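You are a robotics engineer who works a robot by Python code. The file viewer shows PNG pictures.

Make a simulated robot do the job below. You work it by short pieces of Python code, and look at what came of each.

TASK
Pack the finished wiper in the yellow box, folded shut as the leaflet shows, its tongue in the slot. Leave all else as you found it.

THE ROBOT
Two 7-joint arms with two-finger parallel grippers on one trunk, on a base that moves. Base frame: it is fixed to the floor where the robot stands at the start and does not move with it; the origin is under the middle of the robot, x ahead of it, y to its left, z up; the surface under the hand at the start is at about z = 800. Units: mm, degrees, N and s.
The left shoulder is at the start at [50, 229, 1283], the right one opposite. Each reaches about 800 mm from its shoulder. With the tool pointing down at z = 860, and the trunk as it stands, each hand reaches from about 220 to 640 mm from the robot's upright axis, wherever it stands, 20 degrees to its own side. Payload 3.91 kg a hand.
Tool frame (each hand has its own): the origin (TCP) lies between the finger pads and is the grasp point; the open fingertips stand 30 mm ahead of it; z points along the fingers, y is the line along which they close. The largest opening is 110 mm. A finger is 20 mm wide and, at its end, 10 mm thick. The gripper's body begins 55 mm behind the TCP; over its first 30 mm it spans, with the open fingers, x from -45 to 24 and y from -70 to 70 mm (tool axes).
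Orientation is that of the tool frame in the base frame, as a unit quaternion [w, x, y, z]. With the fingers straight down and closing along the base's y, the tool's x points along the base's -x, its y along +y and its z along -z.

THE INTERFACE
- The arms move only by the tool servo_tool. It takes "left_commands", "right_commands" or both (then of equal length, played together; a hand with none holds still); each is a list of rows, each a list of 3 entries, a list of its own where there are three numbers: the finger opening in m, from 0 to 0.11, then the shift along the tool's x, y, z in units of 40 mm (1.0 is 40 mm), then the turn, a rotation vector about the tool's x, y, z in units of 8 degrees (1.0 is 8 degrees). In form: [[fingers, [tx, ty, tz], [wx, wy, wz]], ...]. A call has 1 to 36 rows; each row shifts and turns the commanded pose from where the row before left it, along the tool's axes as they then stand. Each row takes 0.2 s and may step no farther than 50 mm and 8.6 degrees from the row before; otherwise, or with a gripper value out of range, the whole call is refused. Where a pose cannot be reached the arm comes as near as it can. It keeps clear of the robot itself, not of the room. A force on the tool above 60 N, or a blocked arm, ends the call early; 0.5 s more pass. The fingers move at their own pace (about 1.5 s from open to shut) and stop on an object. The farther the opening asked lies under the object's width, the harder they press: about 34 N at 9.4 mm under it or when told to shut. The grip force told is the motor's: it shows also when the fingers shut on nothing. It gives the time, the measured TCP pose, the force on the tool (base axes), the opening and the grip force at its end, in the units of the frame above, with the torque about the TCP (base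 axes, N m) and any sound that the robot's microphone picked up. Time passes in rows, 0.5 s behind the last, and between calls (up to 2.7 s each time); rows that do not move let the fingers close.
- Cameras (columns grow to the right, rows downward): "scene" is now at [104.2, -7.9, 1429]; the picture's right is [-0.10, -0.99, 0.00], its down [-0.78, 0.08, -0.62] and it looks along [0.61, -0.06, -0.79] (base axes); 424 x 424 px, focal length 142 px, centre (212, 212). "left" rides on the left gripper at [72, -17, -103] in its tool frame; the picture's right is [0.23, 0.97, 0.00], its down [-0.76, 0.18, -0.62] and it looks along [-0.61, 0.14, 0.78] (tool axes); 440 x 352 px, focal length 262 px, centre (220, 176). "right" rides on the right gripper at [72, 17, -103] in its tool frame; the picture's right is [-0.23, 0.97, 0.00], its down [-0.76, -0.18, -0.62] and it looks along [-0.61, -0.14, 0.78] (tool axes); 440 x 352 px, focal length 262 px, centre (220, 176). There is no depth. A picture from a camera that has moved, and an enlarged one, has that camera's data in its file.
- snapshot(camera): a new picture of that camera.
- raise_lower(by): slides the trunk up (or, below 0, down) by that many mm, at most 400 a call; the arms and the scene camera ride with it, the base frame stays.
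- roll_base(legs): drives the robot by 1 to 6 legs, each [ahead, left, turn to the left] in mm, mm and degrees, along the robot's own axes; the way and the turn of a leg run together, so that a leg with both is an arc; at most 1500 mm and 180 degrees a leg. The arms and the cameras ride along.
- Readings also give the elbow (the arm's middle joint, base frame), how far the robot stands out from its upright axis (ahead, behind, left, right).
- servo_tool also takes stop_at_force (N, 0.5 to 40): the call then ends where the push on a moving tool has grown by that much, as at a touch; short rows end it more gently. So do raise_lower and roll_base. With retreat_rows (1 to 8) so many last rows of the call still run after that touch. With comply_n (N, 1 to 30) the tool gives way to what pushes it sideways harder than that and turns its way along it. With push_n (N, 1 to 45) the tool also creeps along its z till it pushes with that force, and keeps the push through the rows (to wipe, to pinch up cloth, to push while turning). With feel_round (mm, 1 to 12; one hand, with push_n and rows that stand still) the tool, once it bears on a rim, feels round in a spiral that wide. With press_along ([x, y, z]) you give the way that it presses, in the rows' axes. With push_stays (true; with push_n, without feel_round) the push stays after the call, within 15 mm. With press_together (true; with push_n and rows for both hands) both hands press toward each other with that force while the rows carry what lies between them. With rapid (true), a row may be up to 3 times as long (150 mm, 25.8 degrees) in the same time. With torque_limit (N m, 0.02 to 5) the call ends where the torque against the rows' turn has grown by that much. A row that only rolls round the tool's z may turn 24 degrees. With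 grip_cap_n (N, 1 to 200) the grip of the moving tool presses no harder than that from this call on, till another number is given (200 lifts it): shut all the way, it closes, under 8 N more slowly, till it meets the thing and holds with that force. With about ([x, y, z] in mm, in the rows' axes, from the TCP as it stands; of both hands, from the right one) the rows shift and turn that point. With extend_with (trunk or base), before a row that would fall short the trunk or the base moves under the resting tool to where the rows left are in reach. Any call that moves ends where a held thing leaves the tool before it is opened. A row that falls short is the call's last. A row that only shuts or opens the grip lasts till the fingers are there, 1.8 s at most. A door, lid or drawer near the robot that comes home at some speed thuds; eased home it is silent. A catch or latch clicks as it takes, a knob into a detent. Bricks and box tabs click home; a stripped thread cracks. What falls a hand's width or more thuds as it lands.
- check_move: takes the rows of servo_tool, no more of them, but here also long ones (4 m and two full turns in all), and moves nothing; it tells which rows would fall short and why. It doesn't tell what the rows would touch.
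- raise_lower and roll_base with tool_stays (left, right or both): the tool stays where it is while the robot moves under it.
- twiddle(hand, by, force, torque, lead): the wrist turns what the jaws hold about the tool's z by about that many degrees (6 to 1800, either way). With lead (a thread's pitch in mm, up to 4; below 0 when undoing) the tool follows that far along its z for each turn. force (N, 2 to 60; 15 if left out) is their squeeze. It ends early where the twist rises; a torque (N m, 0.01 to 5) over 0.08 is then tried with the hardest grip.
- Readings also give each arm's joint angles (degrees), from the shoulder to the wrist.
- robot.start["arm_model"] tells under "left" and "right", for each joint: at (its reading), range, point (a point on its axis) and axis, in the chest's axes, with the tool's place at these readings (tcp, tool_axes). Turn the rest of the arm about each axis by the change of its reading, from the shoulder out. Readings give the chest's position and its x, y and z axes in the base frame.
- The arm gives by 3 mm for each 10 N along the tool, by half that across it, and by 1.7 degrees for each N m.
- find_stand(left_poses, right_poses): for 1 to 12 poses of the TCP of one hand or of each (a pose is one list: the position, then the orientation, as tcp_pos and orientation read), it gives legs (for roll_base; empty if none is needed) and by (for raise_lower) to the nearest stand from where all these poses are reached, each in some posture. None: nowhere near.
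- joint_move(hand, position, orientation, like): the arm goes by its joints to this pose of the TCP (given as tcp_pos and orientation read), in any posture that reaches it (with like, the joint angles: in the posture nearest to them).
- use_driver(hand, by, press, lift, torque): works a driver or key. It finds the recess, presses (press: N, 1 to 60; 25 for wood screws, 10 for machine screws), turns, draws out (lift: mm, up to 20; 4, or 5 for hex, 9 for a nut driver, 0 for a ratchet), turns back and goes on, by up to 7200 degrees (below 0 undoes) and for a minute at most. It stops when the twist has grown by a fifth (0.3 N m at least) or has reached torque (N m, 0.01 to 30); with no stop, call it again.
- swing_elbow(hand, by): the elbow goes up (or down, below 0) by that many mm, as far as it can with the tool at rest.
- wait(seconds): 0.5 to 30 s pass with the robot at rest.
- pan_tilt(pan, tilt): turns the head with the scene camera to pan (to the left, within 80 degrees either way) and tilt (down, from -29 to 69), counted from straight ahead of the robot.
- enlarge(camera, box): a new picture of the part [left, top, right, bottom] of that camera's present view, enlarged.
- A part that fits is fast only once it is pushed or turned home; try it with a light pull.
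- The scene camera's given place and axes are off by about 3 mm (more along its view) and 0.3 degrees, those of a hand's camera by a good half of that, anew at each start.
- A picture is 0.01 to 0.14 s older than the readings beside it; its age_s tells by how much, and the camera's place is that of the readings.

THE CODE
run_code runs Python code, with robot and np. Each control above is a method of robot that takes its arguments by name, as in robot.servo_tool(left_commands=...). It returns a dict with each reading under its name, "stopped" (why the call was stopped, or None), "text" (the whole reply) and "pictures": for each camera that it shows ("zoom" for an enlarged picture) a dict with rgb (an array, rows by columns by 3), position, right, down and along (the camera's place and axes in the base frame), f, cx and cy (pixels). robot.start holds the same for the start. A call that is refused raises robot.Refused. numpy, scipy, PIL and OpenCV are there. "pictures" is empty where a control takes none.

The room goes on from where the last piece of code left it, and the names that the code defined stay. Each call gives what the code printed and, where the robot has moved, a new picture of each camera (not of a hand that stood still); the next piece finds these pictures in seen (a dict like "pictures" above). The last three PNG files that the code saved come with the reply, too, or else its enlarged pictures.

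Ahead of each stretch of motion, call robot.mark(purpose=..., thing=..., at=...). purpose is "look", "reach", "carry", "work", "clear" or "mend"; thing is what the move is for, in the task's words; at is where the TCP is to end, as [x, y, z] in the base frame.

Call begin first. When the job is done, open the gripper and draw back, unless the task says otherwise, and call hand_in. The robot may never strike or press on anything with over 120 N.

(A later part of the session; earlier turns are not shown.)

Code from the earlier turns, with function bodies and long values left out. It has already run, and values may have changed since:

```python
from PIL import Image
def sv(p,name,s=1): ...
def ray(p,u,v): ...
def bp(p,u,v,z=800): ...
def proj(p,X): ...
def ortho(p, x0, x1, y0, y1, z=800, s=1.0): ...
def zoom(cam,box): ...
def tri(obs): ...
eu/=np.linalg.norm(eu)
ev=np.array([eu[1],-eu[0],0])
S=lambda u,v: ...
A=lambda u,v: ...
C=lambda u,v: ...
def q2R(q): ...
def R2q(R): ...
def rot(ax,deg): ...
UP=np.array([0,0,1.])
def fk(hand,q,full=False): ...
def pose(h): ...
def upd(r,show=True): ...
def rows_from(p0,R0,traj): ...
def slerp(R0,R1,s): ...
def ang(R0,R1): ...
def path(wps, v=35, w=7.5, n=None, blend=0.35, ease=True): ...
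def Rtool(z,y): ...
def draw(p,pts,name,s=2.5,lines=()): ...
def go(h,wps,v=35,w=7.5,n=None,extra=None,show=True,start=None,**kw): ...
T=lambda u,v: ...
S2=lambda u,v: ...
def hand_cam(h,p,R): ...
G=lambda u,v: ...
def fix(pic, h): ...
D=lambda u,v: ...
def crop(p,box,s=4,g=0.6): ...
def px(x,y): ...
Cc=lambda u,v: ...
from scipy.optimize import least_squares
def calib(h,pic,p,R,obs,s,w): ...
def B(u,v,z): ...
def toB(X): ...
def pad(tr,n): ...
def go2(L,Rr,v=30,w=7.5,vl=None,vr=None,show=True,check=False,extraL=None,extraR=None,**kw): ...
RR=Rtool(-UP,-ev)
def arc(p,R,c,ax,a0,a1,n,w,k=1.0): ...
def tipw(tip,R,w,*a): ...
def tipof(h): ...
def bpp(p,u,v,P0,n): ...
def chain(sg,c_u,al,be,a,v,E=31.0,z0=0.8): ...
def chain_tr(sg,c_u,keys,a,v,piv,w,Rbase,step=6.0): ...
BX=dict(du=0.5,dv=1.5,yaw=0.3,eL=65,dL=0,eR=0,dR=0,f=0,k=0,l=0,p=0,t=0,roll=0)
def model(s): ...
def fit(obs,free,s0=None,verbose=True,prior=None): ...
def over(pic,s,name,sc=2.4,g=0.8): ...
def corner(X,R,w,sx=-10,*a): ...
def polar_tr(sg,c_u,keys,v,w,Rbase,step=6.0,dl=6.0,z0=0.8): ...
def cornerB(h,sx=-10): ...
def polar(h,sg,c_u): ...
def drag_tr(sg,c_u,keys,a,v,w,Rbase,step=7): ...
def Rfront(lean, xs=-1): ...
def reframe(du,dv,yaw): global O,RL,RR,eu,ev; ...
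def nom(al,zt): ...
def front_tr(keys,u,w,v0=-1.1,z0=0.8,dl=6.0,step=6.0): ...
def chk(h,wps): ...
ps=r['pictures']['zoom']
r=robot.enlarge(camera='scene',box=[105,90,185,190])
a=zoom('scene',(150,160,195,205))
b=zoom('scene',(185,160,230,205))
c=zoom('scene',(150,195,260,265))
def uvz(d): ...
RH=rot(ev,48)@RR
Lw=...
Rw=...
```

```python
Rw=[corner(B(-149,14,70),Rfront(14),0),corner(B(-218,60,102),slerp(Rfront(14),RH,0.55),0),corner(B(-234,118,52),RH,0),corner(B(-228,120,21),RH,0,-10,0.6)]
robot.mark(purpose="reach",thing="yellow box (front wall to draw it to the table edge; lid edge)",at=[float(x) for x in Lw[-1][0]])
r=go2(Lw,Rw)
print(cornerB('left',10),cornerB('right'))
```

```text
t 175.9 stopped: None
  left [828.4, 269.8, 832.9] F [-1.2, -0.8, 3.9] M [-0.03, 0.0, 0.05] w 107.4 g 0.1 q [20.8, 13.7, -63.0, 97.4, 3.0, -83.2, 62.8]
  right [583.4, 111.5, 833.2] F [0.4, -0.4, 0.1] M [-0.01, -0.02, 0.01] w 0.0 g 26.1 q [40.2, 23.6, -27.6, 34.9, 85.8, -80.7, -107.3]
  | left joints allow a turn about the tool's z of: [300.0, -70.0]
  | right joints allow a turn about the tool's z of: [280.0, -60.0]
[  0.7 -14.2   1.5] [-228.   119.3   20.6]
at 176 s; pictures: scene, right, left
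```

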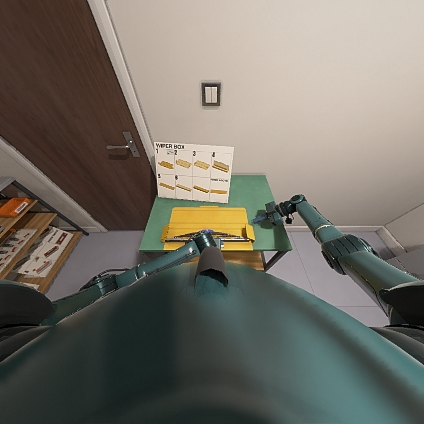

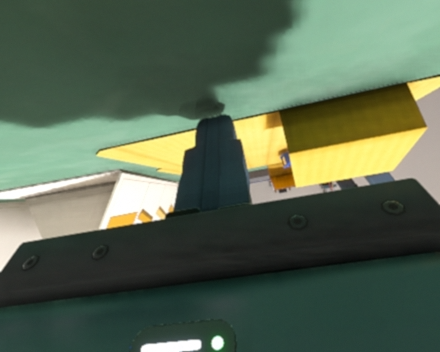

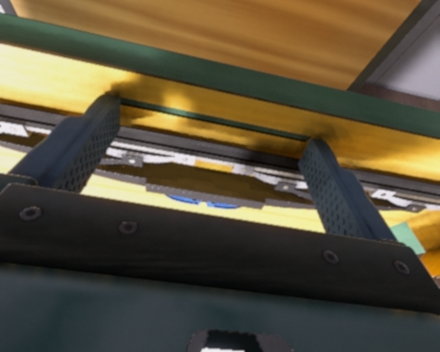

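```python
p,R=pose('left')
robot.mark(purpose="work",thing="yellow box (draw it over the table edge)",at=[float(x) for x in p-45*ev-2*UP])
r=go('left',[(p-1.5*UP,R,108,0.1),(p-1.5*UP-45*ev,R,108)],v=7)
print(cornerB('left',10),cornerB('right'))
c=zoom('scene',(150,195,260,265)); sv(c,'z3.png',2.4)
```

```text
t 178.3 stopped: None
  left [825.9, 315.6, 831.1] F [1.3, -1.6, 2.7] M [-0.04, 0.0, 0.03] w 107.4 g 0.0 q [15.8, 15.6, -65.4, 103.5, -1.7, -85.5, 65.8]
  right [583.3, 111.5, 833.2] F [0.0, -0.5, -0.4] M [0.02, -0.02, 0.01] w 0.0 g 26.8 q [40.1, 23.6, -27.6, 35.1, 85.8, -80.7, -107.1]
  | left joints allow a turn about the tool's z of: [310.0, -50.0]
[  2.  -60.   -0.3] [-228.1  119.3   20.6]
at 178 s; pictures: scene, left, z3.png
```

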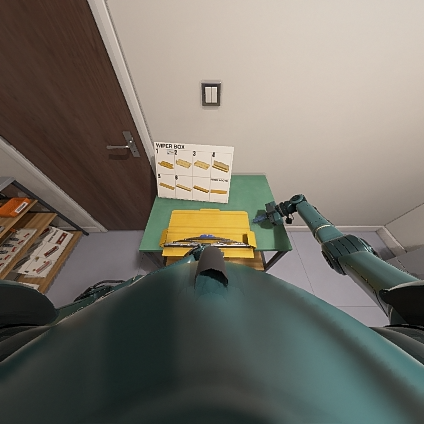

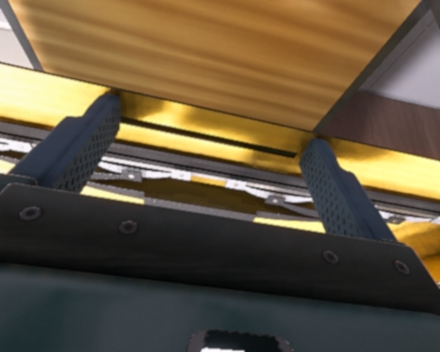

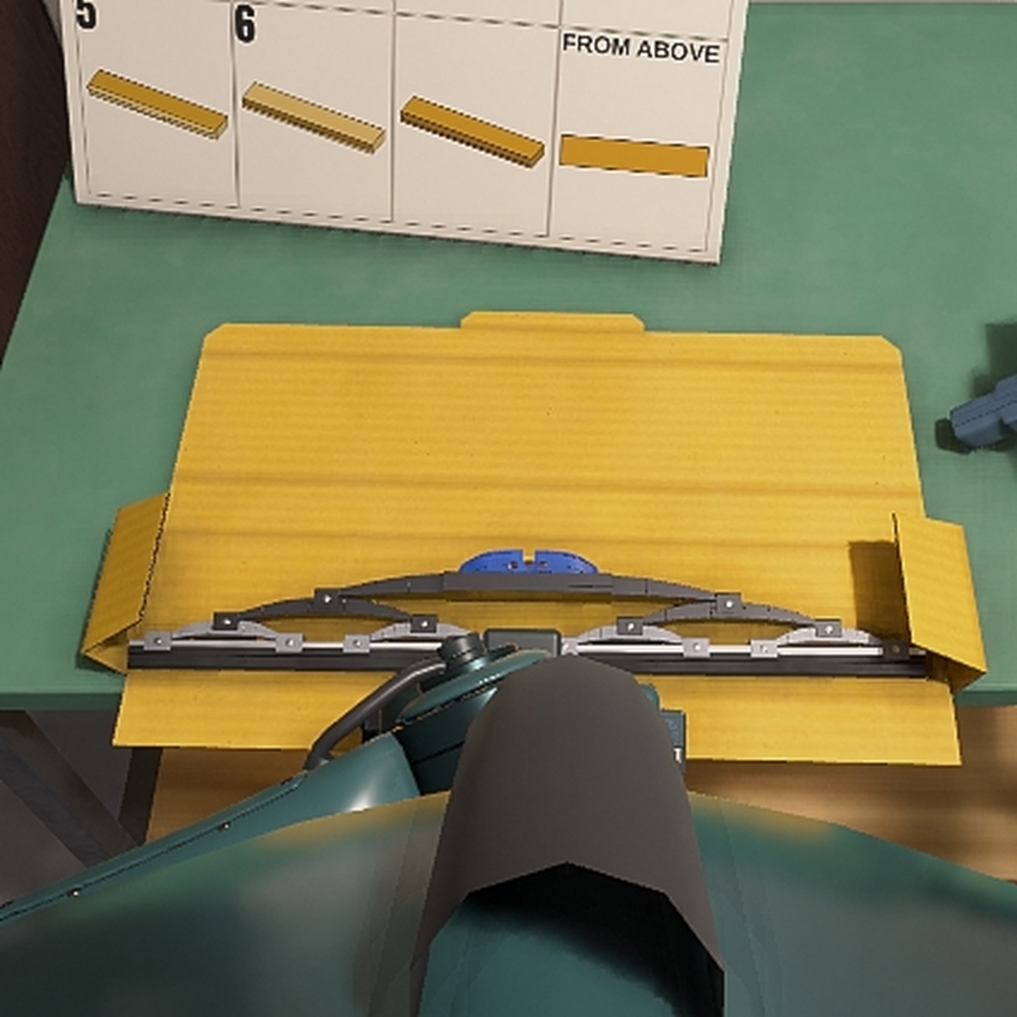

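```python
obs=[(c,2.4,{'FL':(113,745),'FR':(961,765),'T0L':(460,329),'T0R':(645,333),'P0L':(205,338),'P0R':(901,352)})]
s1=fit(obs,['du','dv','yaw','roll'])
s1=fit(obs,['du','dv','yaw','f'])
s1=fit(obs,['du','dv','yaw'])
pl=fix(robot.snapshot(camera="left")['pictures']['left'],'left'); pr=fix(robot.snapshot(camera="right")['pictures']['right'],'right')
s2=dict(s1); s2['dv']+=3.3; s2['du']+=1
over(pl,s2,'b.png'); over(pr,s2,'c.png')
```

```text
{'du': -1.2, 'dv': -32.4, 'yaw': 1.0, 'roll': 2.1} res mm [-2.3 -0.8  2.  -0.6  0.2  0.3 -0.2  0.  -0.9  0.1  1.2 -0.2]
{'du': -1.0, 'dv': -28.8, 'yaw': 1.0, 'f': -15.6} res mm [ 0.8 -2.6 -0.8 -2.6  0.8  2.3 -0.9  2.   1.2  1.8 -1.1  1.4]
{'du': -1.1, 'dv': -29.5, 'yaw': 0.9} res mm [-2.1 -4.1  1.8 -4.   0.8  2.9 -0.8  2.5  1.1  2.4 -0.9  1.9]
at 178 s; pictures: b.png, c.png
```

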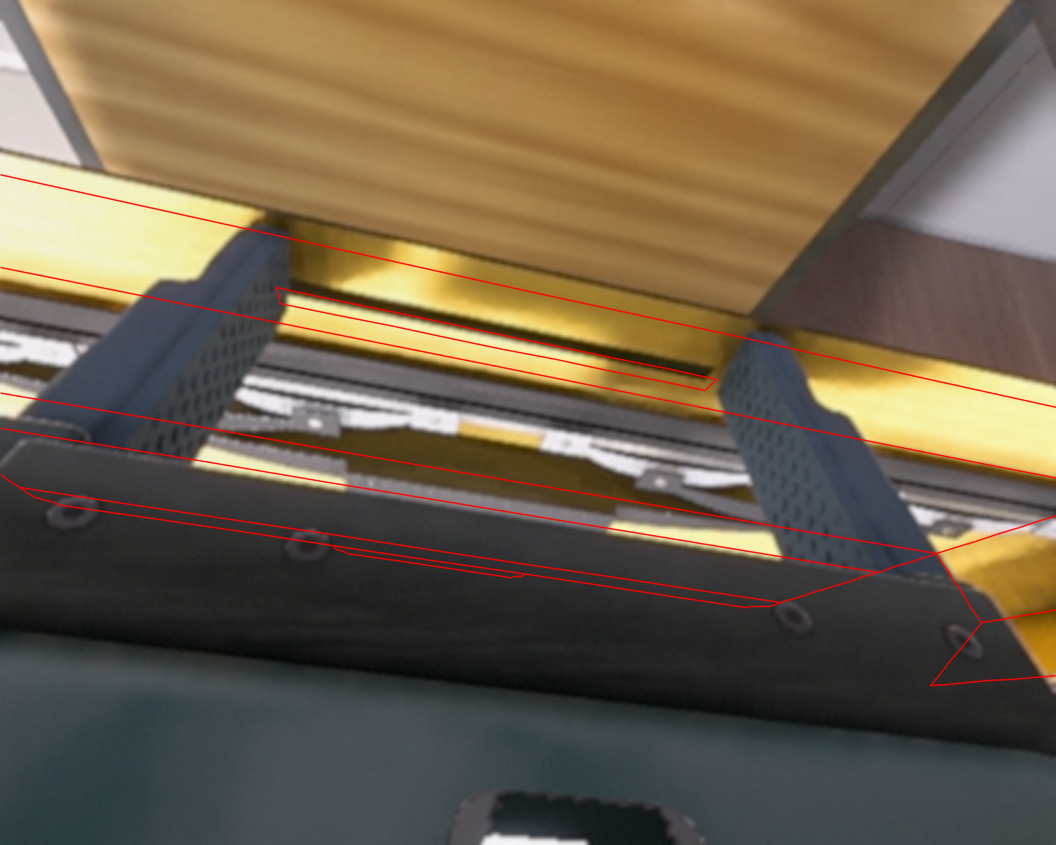

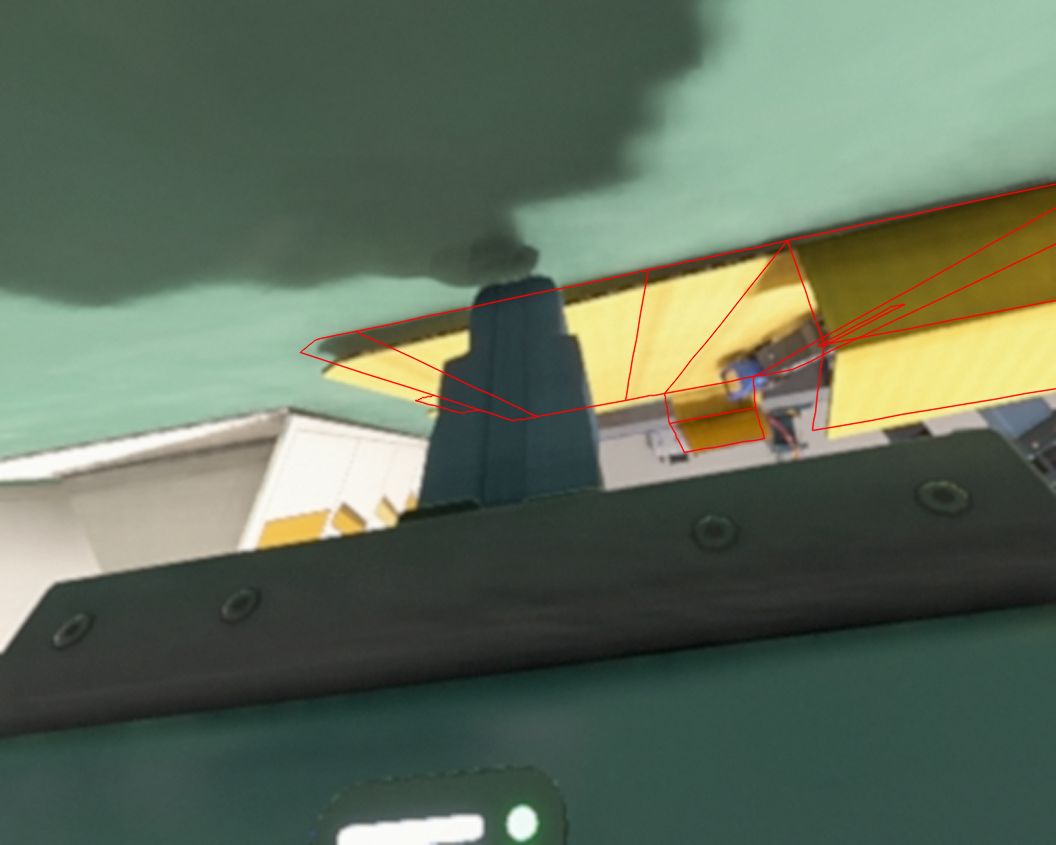

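```python
BX.update(du=0,dv=-29.3,yaw=1.0)
p,R=pose('left')
robot.mark(purpose="work",thing="yellow box (tip it to raise the lid off the table)",at=[float(x) for x in p-5*UP])
r=go('left',[(p-5*UP+0.7*ev,R,108)],v=1.6)
print(cornerB('left',10),cornerB('right'))
c=zoom('scene',(150,195,260,265)); sv(c,'z3.png',2.4)
pr=fix(robot.snapshot(camera="right")['pictures']['right'],'right')
s2=dict(BX); s2['roll']=11; over(pr,s2,'c.png')
```

```text
t 179.7 stopped: None
  left [825.1, 316.5, 826.2] F [-0.5, -0.8, 2.7] M [-0.04, -0.04, -0.01] w 107.2 g 0.1 q [15.6, 15.4, -65.5, 102.6, -1.8, -84.8, 65.8]
  right [583.2, 111.5, 833.1] F [0.2, -0.4, -0.2] M [0.02, 0.0, 0.0] w 0.0 g 26.2 q [40.1, 23.6, -27.6, 35.1, 85.8, -80.7, -107.1]
  | left joints allow a turn about the tool's z of: [310.0, -50.0]
[  1.5 -61.   -5.2] [-228.2  119.3   20.5]
at 180 s; pictures: scene, left, z3.png, c.png
```

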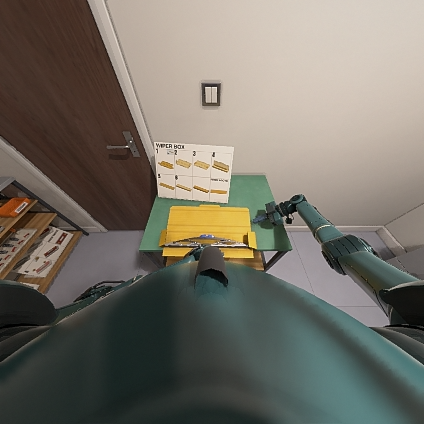

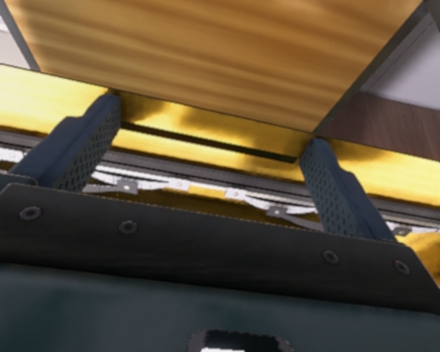

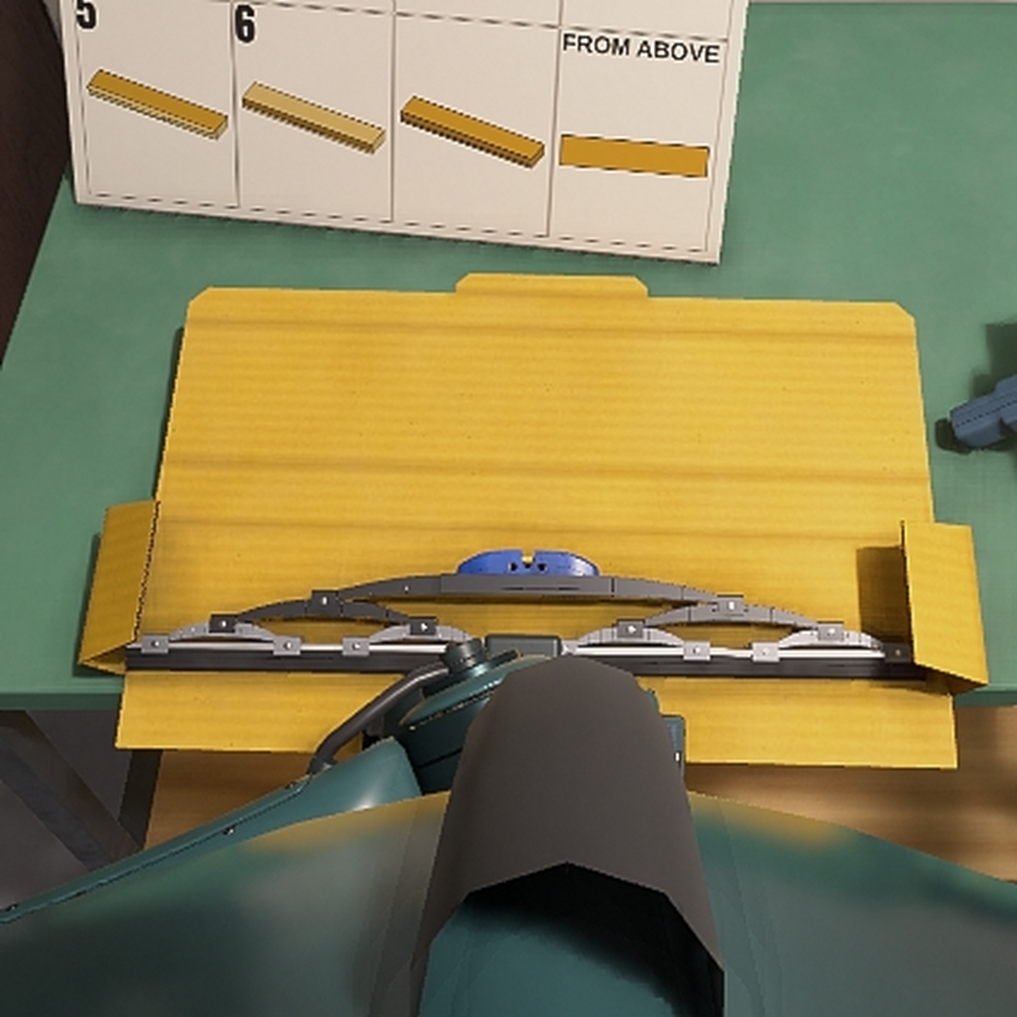

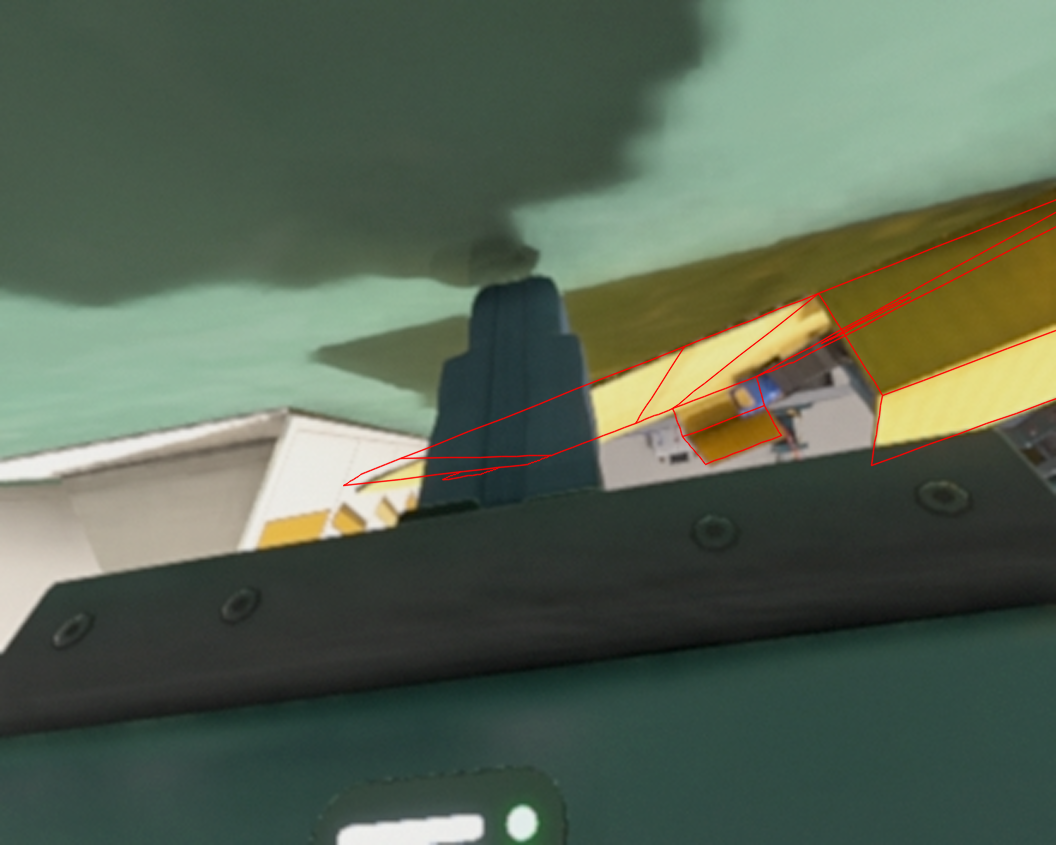

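```python
obs=[(c,2.4,{'FL':(117,748),'FR':(957,769),'T0L':(456,293),'T0R':(648,297),'P0L':(187,303),'P0R':(914,319)})]
s1=fit(obs,['du','dv','yaw','roll'])
def onblank(pic,uv,sc,h,s):
    # back-project onto plane h above blank's floor; give blank coords
    def X(a):
        u,v=a; cr,sr=np.cos(np.radians(s['roll'])),np.sin(np.radians(s['roll'])); v2,z=v*cr-h*sr,v*sr+h*cr
        y=np.radians(s['yaw']); return B(u*np.cos(y)-v2*np.sin(y)+s['du'],u*np.sin(y)+v2*np.cos(y)+s['dv'],z)
    return np.round(least_squares(lambda a: proj(pic,X(a))-np.array(uv)/sc,[0,40.]).x,1)
cz=zoom('scene',(190,225,225,250)); sv(cz,'z1.png',2.4)
for uv in [(441,577),(441,597),(614,579),(614,598),(530,550)]: print(uv,onblank(c,uv,2.4,24,s1))
for uv in [(128,668),(925,677),(300,671),(750,676)]: print('lip',uv,onblank(c,uv,2.4,10,s1))
for le in (45,50,55):
    print(le,chk('left',[corner(B(25,24,40),Rfront(le),0,10),corner(B(25,24,20),Rfront(le),0,10)]))
```

```text
{'du': -0.8, 'dv': -32.5, 'yaw': 1.0, 'roll': 12.4} res mm [-2.8 -0.9  2.1 -0.7 -0.7  0.3 -0.3  0.1 -0.   0.5  1.8 -0.5]
(441, 577) [49.3 48.7]
(441, 597) [48.6 38.5]
(614, 579) [-37.7  49.7]
(614, 598) [-37.8  40. ]
(530, 550) [ 5.1 63.7]
lip (128, 668) [204.    2.6]
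lip (925, 677) [-192.7    7.5]
lip (300, 671) [117.9   3.1]
lip (750, 676) [-106.    6.]
45 every row is in reach
50 every row is in reach
55 every row is in reach
at 180 s; pictures: scene, z1.png
```

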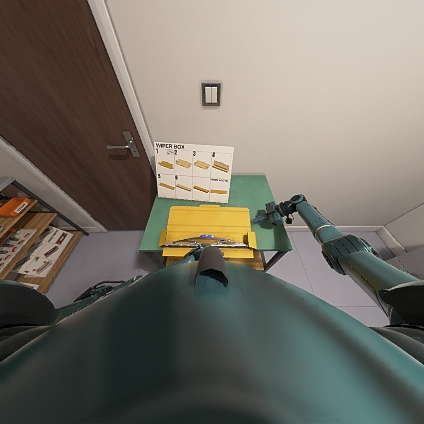

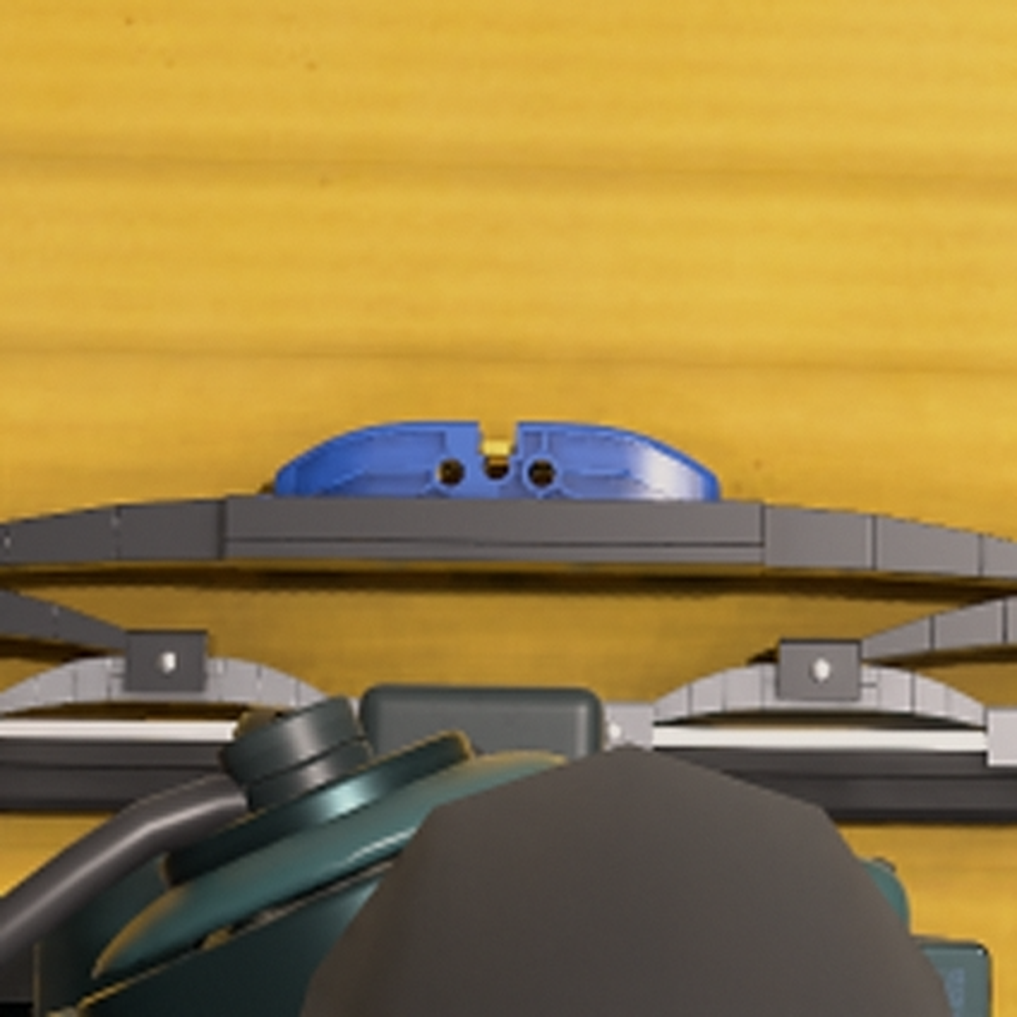

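```python
W=[corner(B(-220,122,18),RH,0),corner(B(-198.5,124,17.8),RH,0)]
robot.mark(purpose="reach",thing="yellow box lid",at=[float(x) for x in W[-1][0]])
r=go('right',W,v=9)
print(cornerB('left',10),cornerB('right'))
c=zoom('scene',(150,195,260,265)); sv(c,'z3.png',2.4)
pr=fix(seen['right'] if False else robot.snapshot(camera="right")['pictures']['right'],'right')
s2=dict(BX); s2['roll']=11.3; over(pr,s2,'c.png')
```

```text
t 182.0 stopped: None
  left [825.1, 316.6, 826.1] F [0.1, 0.1, 2.1] M [0.0, -0.06, -0.09] w 107.2 g 0.1 q [15.6, 15.5, -65.5, 102.6, -1.7, -84.8, 65.8]
  right [613.3, 109.9, 829.9] F [0.4, 0.4, -0.2] M [0.0, -0.02, -0.02] w 0.0 g 26.5 q [39.5, 21.3, -28.1, 37.0, 84.5, -78.6, -104.4]
  | right joints allow a turn about the tool's z of: [270.0, -60.0]
[  1.5 -61.1  -5.3] [-198.4  123.4   17.3]
at 182 s; pictures: scene, right, z3.png, c.png
```

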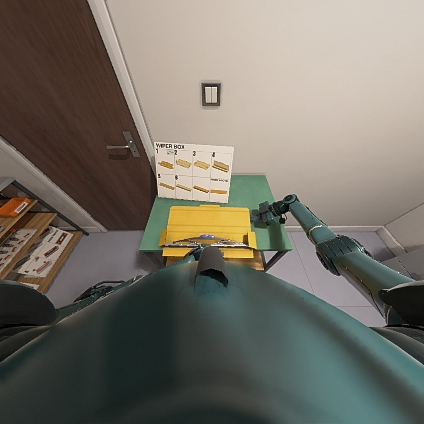

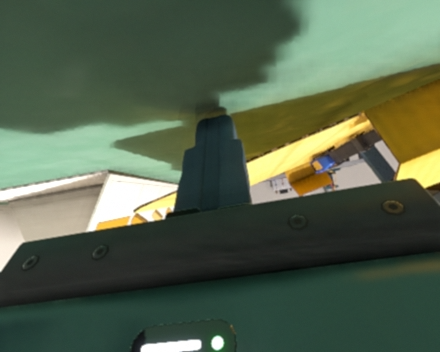

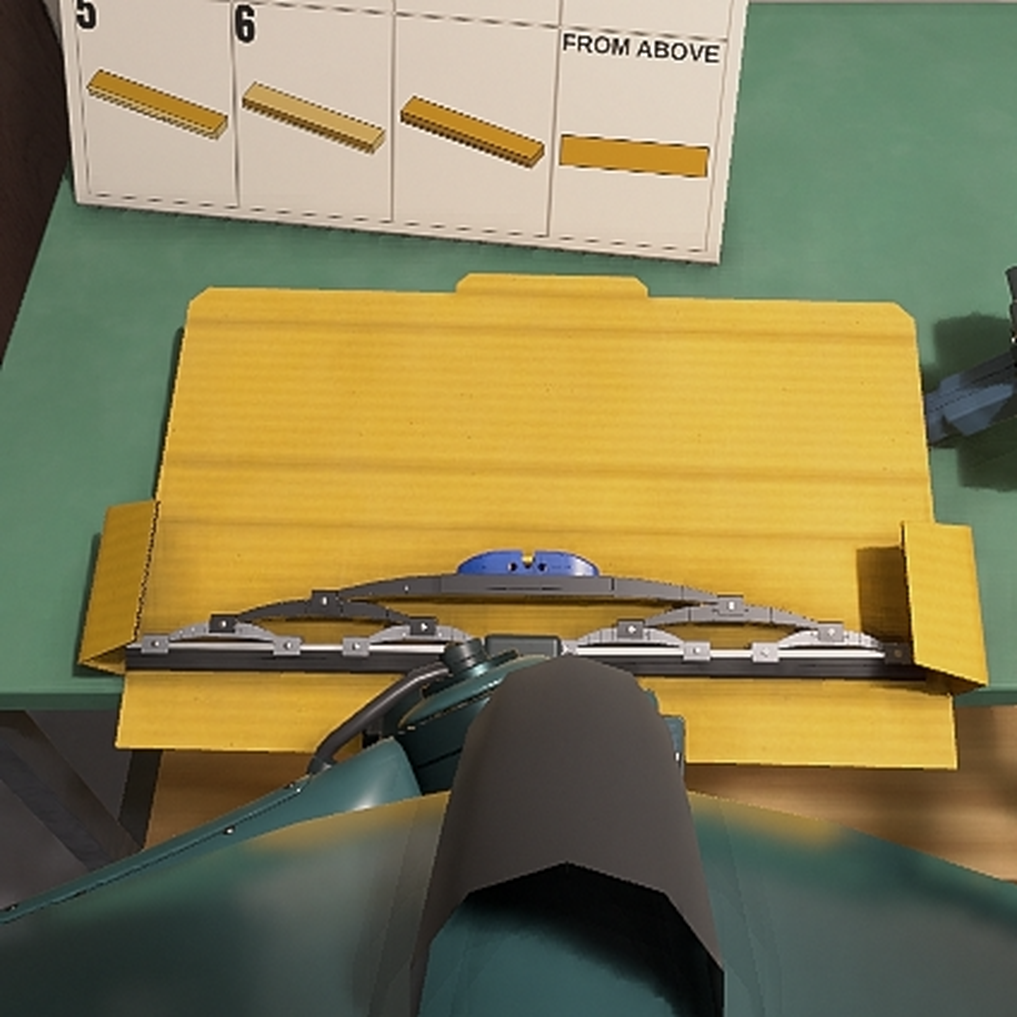

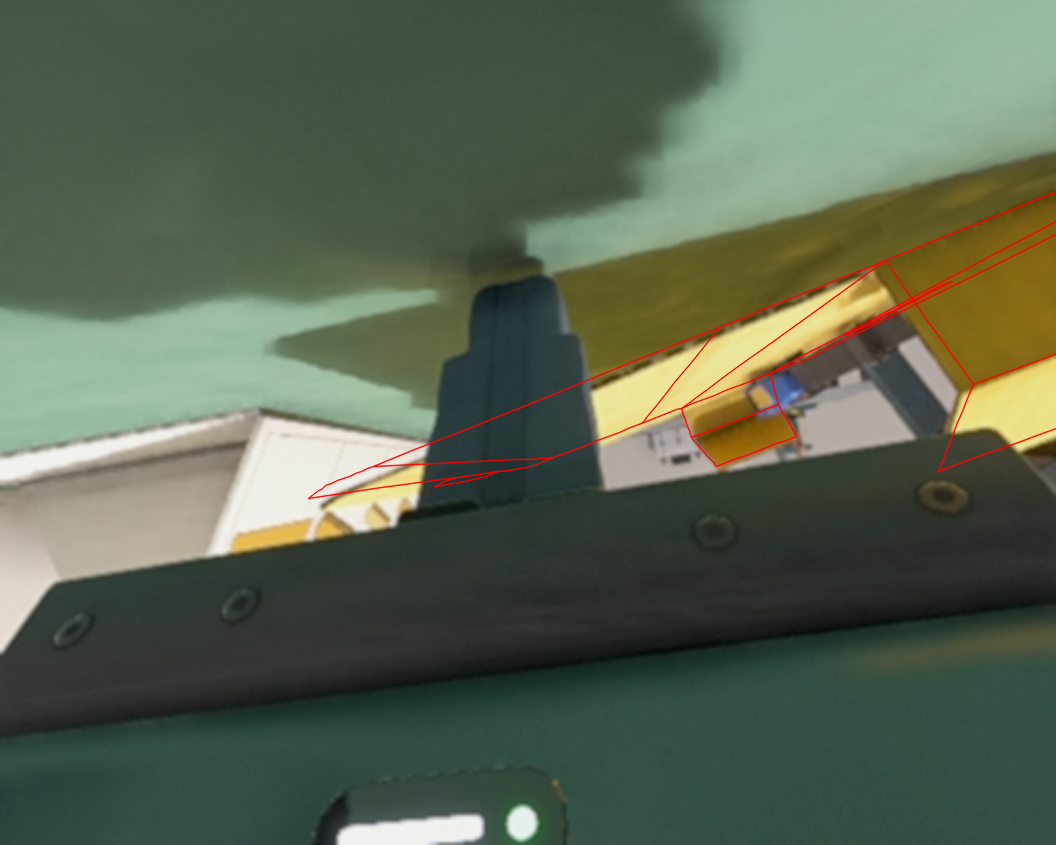

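```python
p,R=pose('left')
W=[(p+9*UP,R,108,0.3),corner(B(6,-52,32),Rfront(30),80,10),corner(B(22,-4,52),Rfront(46),15,10),corner(B(25,11,38.5),Rfront(50),0,10,0.4)]
robot.mark(purpose="reach",thing="wiper (hold the box floor down)",at=[float(x) for x in W[-1][0]])
r=go('left',W,v=18)
print(cornerB('left',10),cornerB('right'))
c=zoom('scene',(150,195,260,265)); sv(c,'z3.png',2.4)
pl=fix(robot.snapshot(camera="left")['pictures']['left'],'left'); sv(pl,'b.png',2.4)
```

```text
t 184.5 stopped: None
  left [855.0, 259.7, 863.4] F [0.7, 0.1, -0.2] M [-0.03, 0.04, 0.01] w 0.0 g 25.6 q [16.8, 20.9, -68.7, 104.4, -24.2, -74.2, 75.1]
  right [613.1, 109.8, 830.4] F [-0.6, -0.2, -0.6] M [-0.02, -0.02, -0.04] w 0.0 g 26.6 q [39.4, 21.3, -28.1, 37.2, 84.5, -78.6, -104.3]
  | left joints allow a turn about the tool's z of: [320.0, -70.0]
[26.2 11.1 36.4] [-198.6  123.5   17.8]
at 185 s; pictures: scene, left, z3.png, b.png
```

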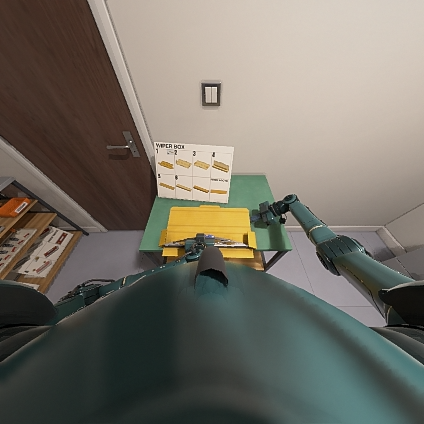

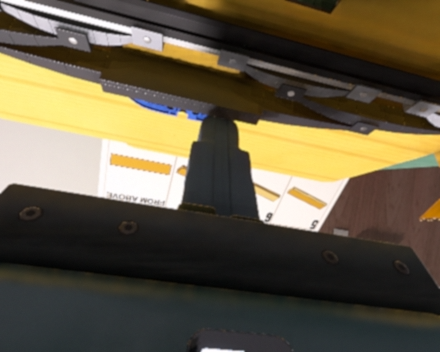

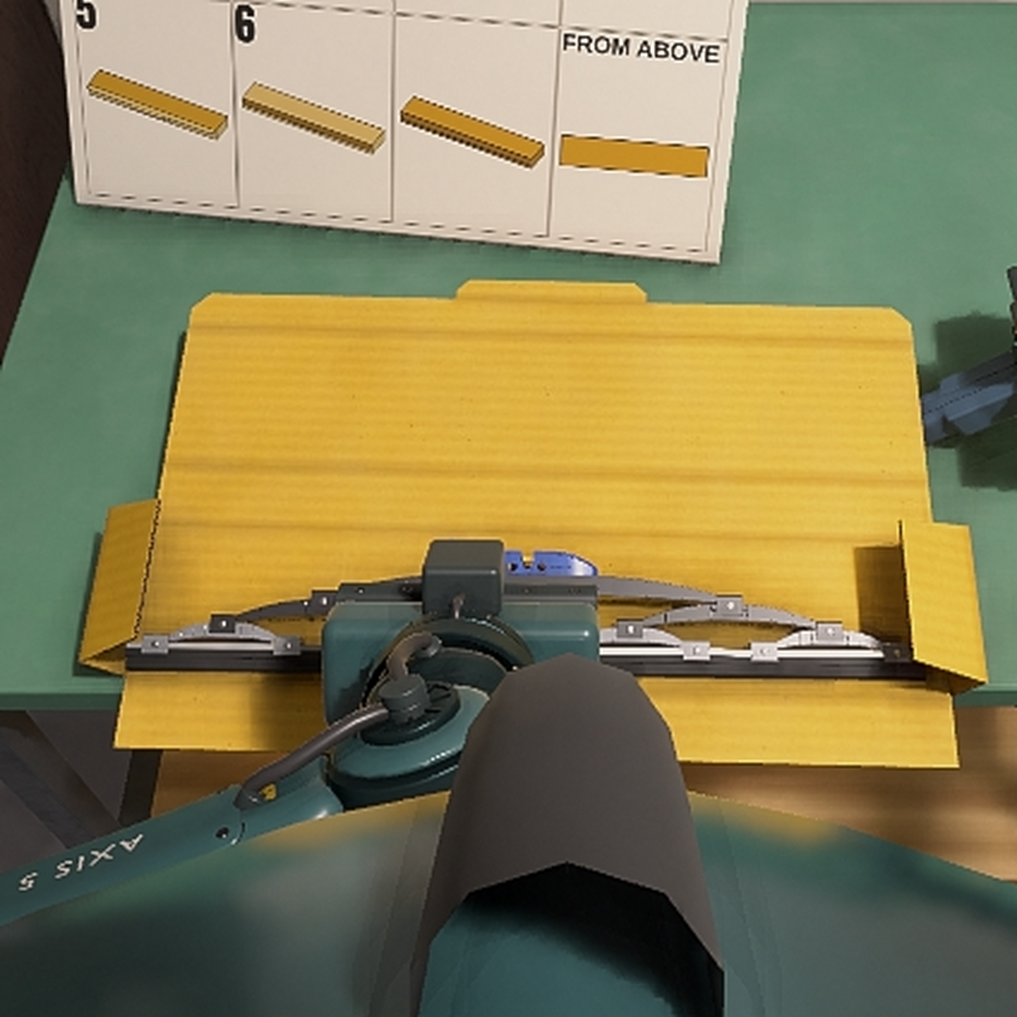

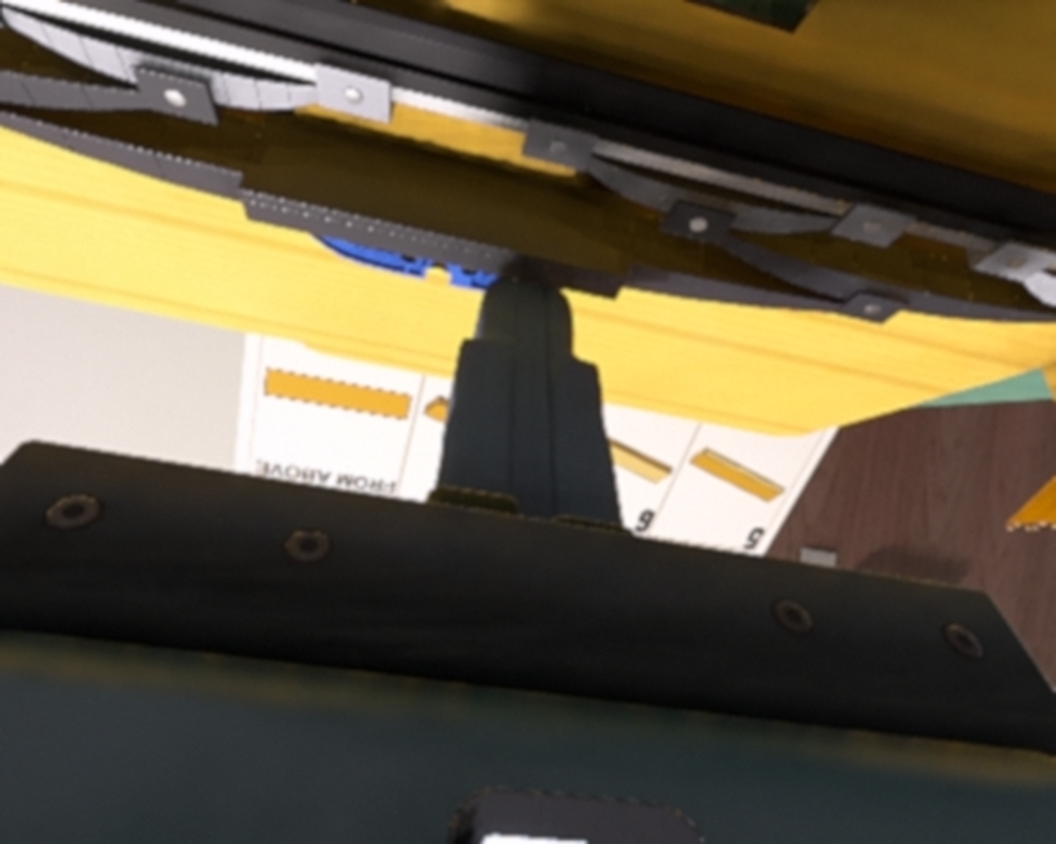

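```python
zl=fix(zoom('left',(80,50,280,150)),'left'); sv(zl,'b.png',2.4)
cz=zoom('scene',(190,225,225,250)); sv(cz,'z1.png',2.4)
```

```text
at 185 s; pictures: b.png, z1.png
```

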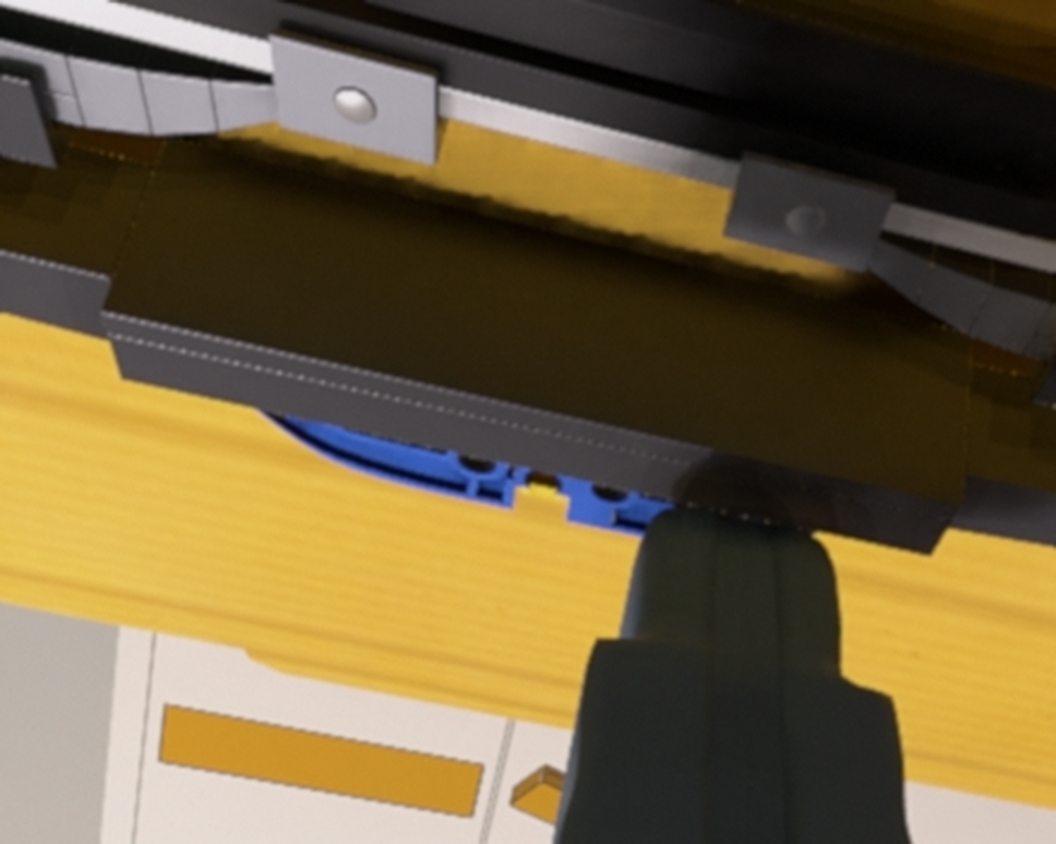

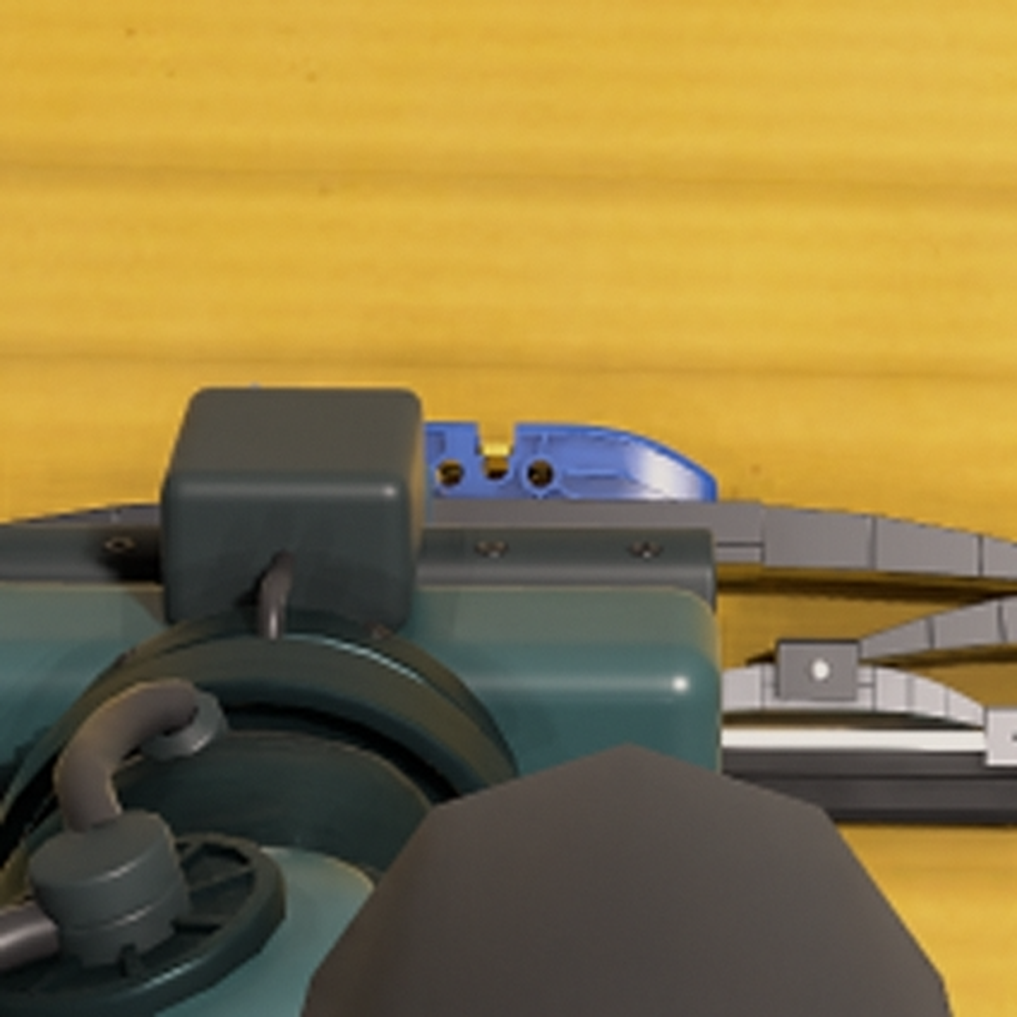

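```python
for a,b in [((103,313),(764,562)),((122,378),(762,505))]:
    X,res=tri([(zl,a[0]/2.4,a[1]/2.4),(cz,b[0]/2.4,b[1]/2.4)]); print(toB(X),res)
# left cam alone, by the bridge's length
for z in (30,31,32,33,34,35):
    print(z,[toB(bp(zl,u/2.4,v/2.4,800+z+dz)) for (u,v),dz in (((103,313),0),((955,503),0),((122,378),1.9),((932,553),1.9))])
```

```text
[-37.2   3.4  32. ] [1.8 1.8]
[-37.1  11.6  35.3] [1.6 1.6]
30 [array([-38.2,  11.4,  30. ]), array([47.5, 10.8, 30. ]), array([-40.1,  25.8,  31.9]), array([49.6, 24.8, 31.9])]
31 [array([-37. ,   8.2,  31. ]), array([46.7,  7.6, 31. ]), array([-38.8,  22.1,  32.9]), array([48.6, 21.1, 32.9])]
32 [array([-35.9,   5. ,  32. ]), array([45.8,  4.3, 32. ]), array([-37.6,  18.4,  33.9]), array([47.7, 17.4, 33.9])]
33 [array([-34.8,   1.7,  33. ]), array([44.9,  1.1, 33. ]), array([-36.4,  14.6,  34.9]), array([46.7, 13.6, 34.9])]
34 [array([-33.6,  -1.5,  34. ]), array([44.1, -2.1, 34. ]), array([-35.1,  10.9,  35.9]), array([45.8,  9.9, 35.9])]
35 [array([-32.5,  -4.8,  35. ]), array([43.2, -5.3, 35. ]), array([-33.9,   7.2,  36.9]), array([44.8,  6.2, 36.9])]
at 185 s; pictures: none, as the robot has not moved
```

```python
p,R=pose('left')
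robot.mark(purpose="work",thing="wiper (hold the box floor down)",at=[float(x) for x in p-11.5*UP+5*ev])
r=go('left',[(p-3.4*UP,R,0),(p-13*UP+5.2*ev,R,0)],v=3.5)
print(cornerB('left',10),cornerB('right'))
dn=[float(x) for x in pose('left')[1].T@(-UP)]
r=upd(robot.servo_tool(left_commands=[[0,[0,0,0],[0,0,0]]]*5,push_n=22,press_along=dn,push_stays=True))
print(cornerB('left',10),cornerB('right'))
c=zoom('scene',(150,195,260,265)); sv(c,'z3.png',2.4)
pr=fix(robot.snapshot(camera="right")['pictures']['right'],'right')
s2=dict(BX); s2['k']=22; over(pr,s2,'c.png')
```

```text
t 186.3 stopped: None
  left [855.7, 254.2, 853.3] F [1.1, 0.7, 8.0] M [-0.15, -0.08, 0.02] w 0.0 g 25.9 q [17.5, 20.6, -69.5, 101.5, -24.9, -72.3, 76.9]
  right [612.2, 109.8, 828.6] F [-0.6, -0.1, -3.9] M [-0.02, 0.1, 0.01] w 0.0 g 26.6 q [39.7, 21.1, -28.2, 36.4, 84.4, -78.5, -104.8]
  | left joints allow a turn about the tool's z of: [320.0, -80.0]
[26.5 17.  26.5] [-199.5  123.4   15.9]
t 187.8 stopped: None
  left [854.1, 253.0, 851.1] F [0.7, -0.6, 22.9] M [-0.35, -0.04, 0.0] w 0.0 g 25.7 q [17.2, 20.2, -69.6, 100.3, -26.5, -70.9, 78.0]
  right [612.2, 109.9, 829.3] F [0.5, -0.1, -4.4] M [-0.06, 0.07, -0.01] w 0.0 g 26.7 q [39.7, 21.1, -28.2, 36.4, 84.4, -78.4, -104.8]
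  | left joints allow a turn about the tool's z of: [310.0, -70.0]
[24.6 18.5 24.5] [-199.5  123.4   16.6]
at 188 s; pictures: scene, left, z3.png, c.png
```

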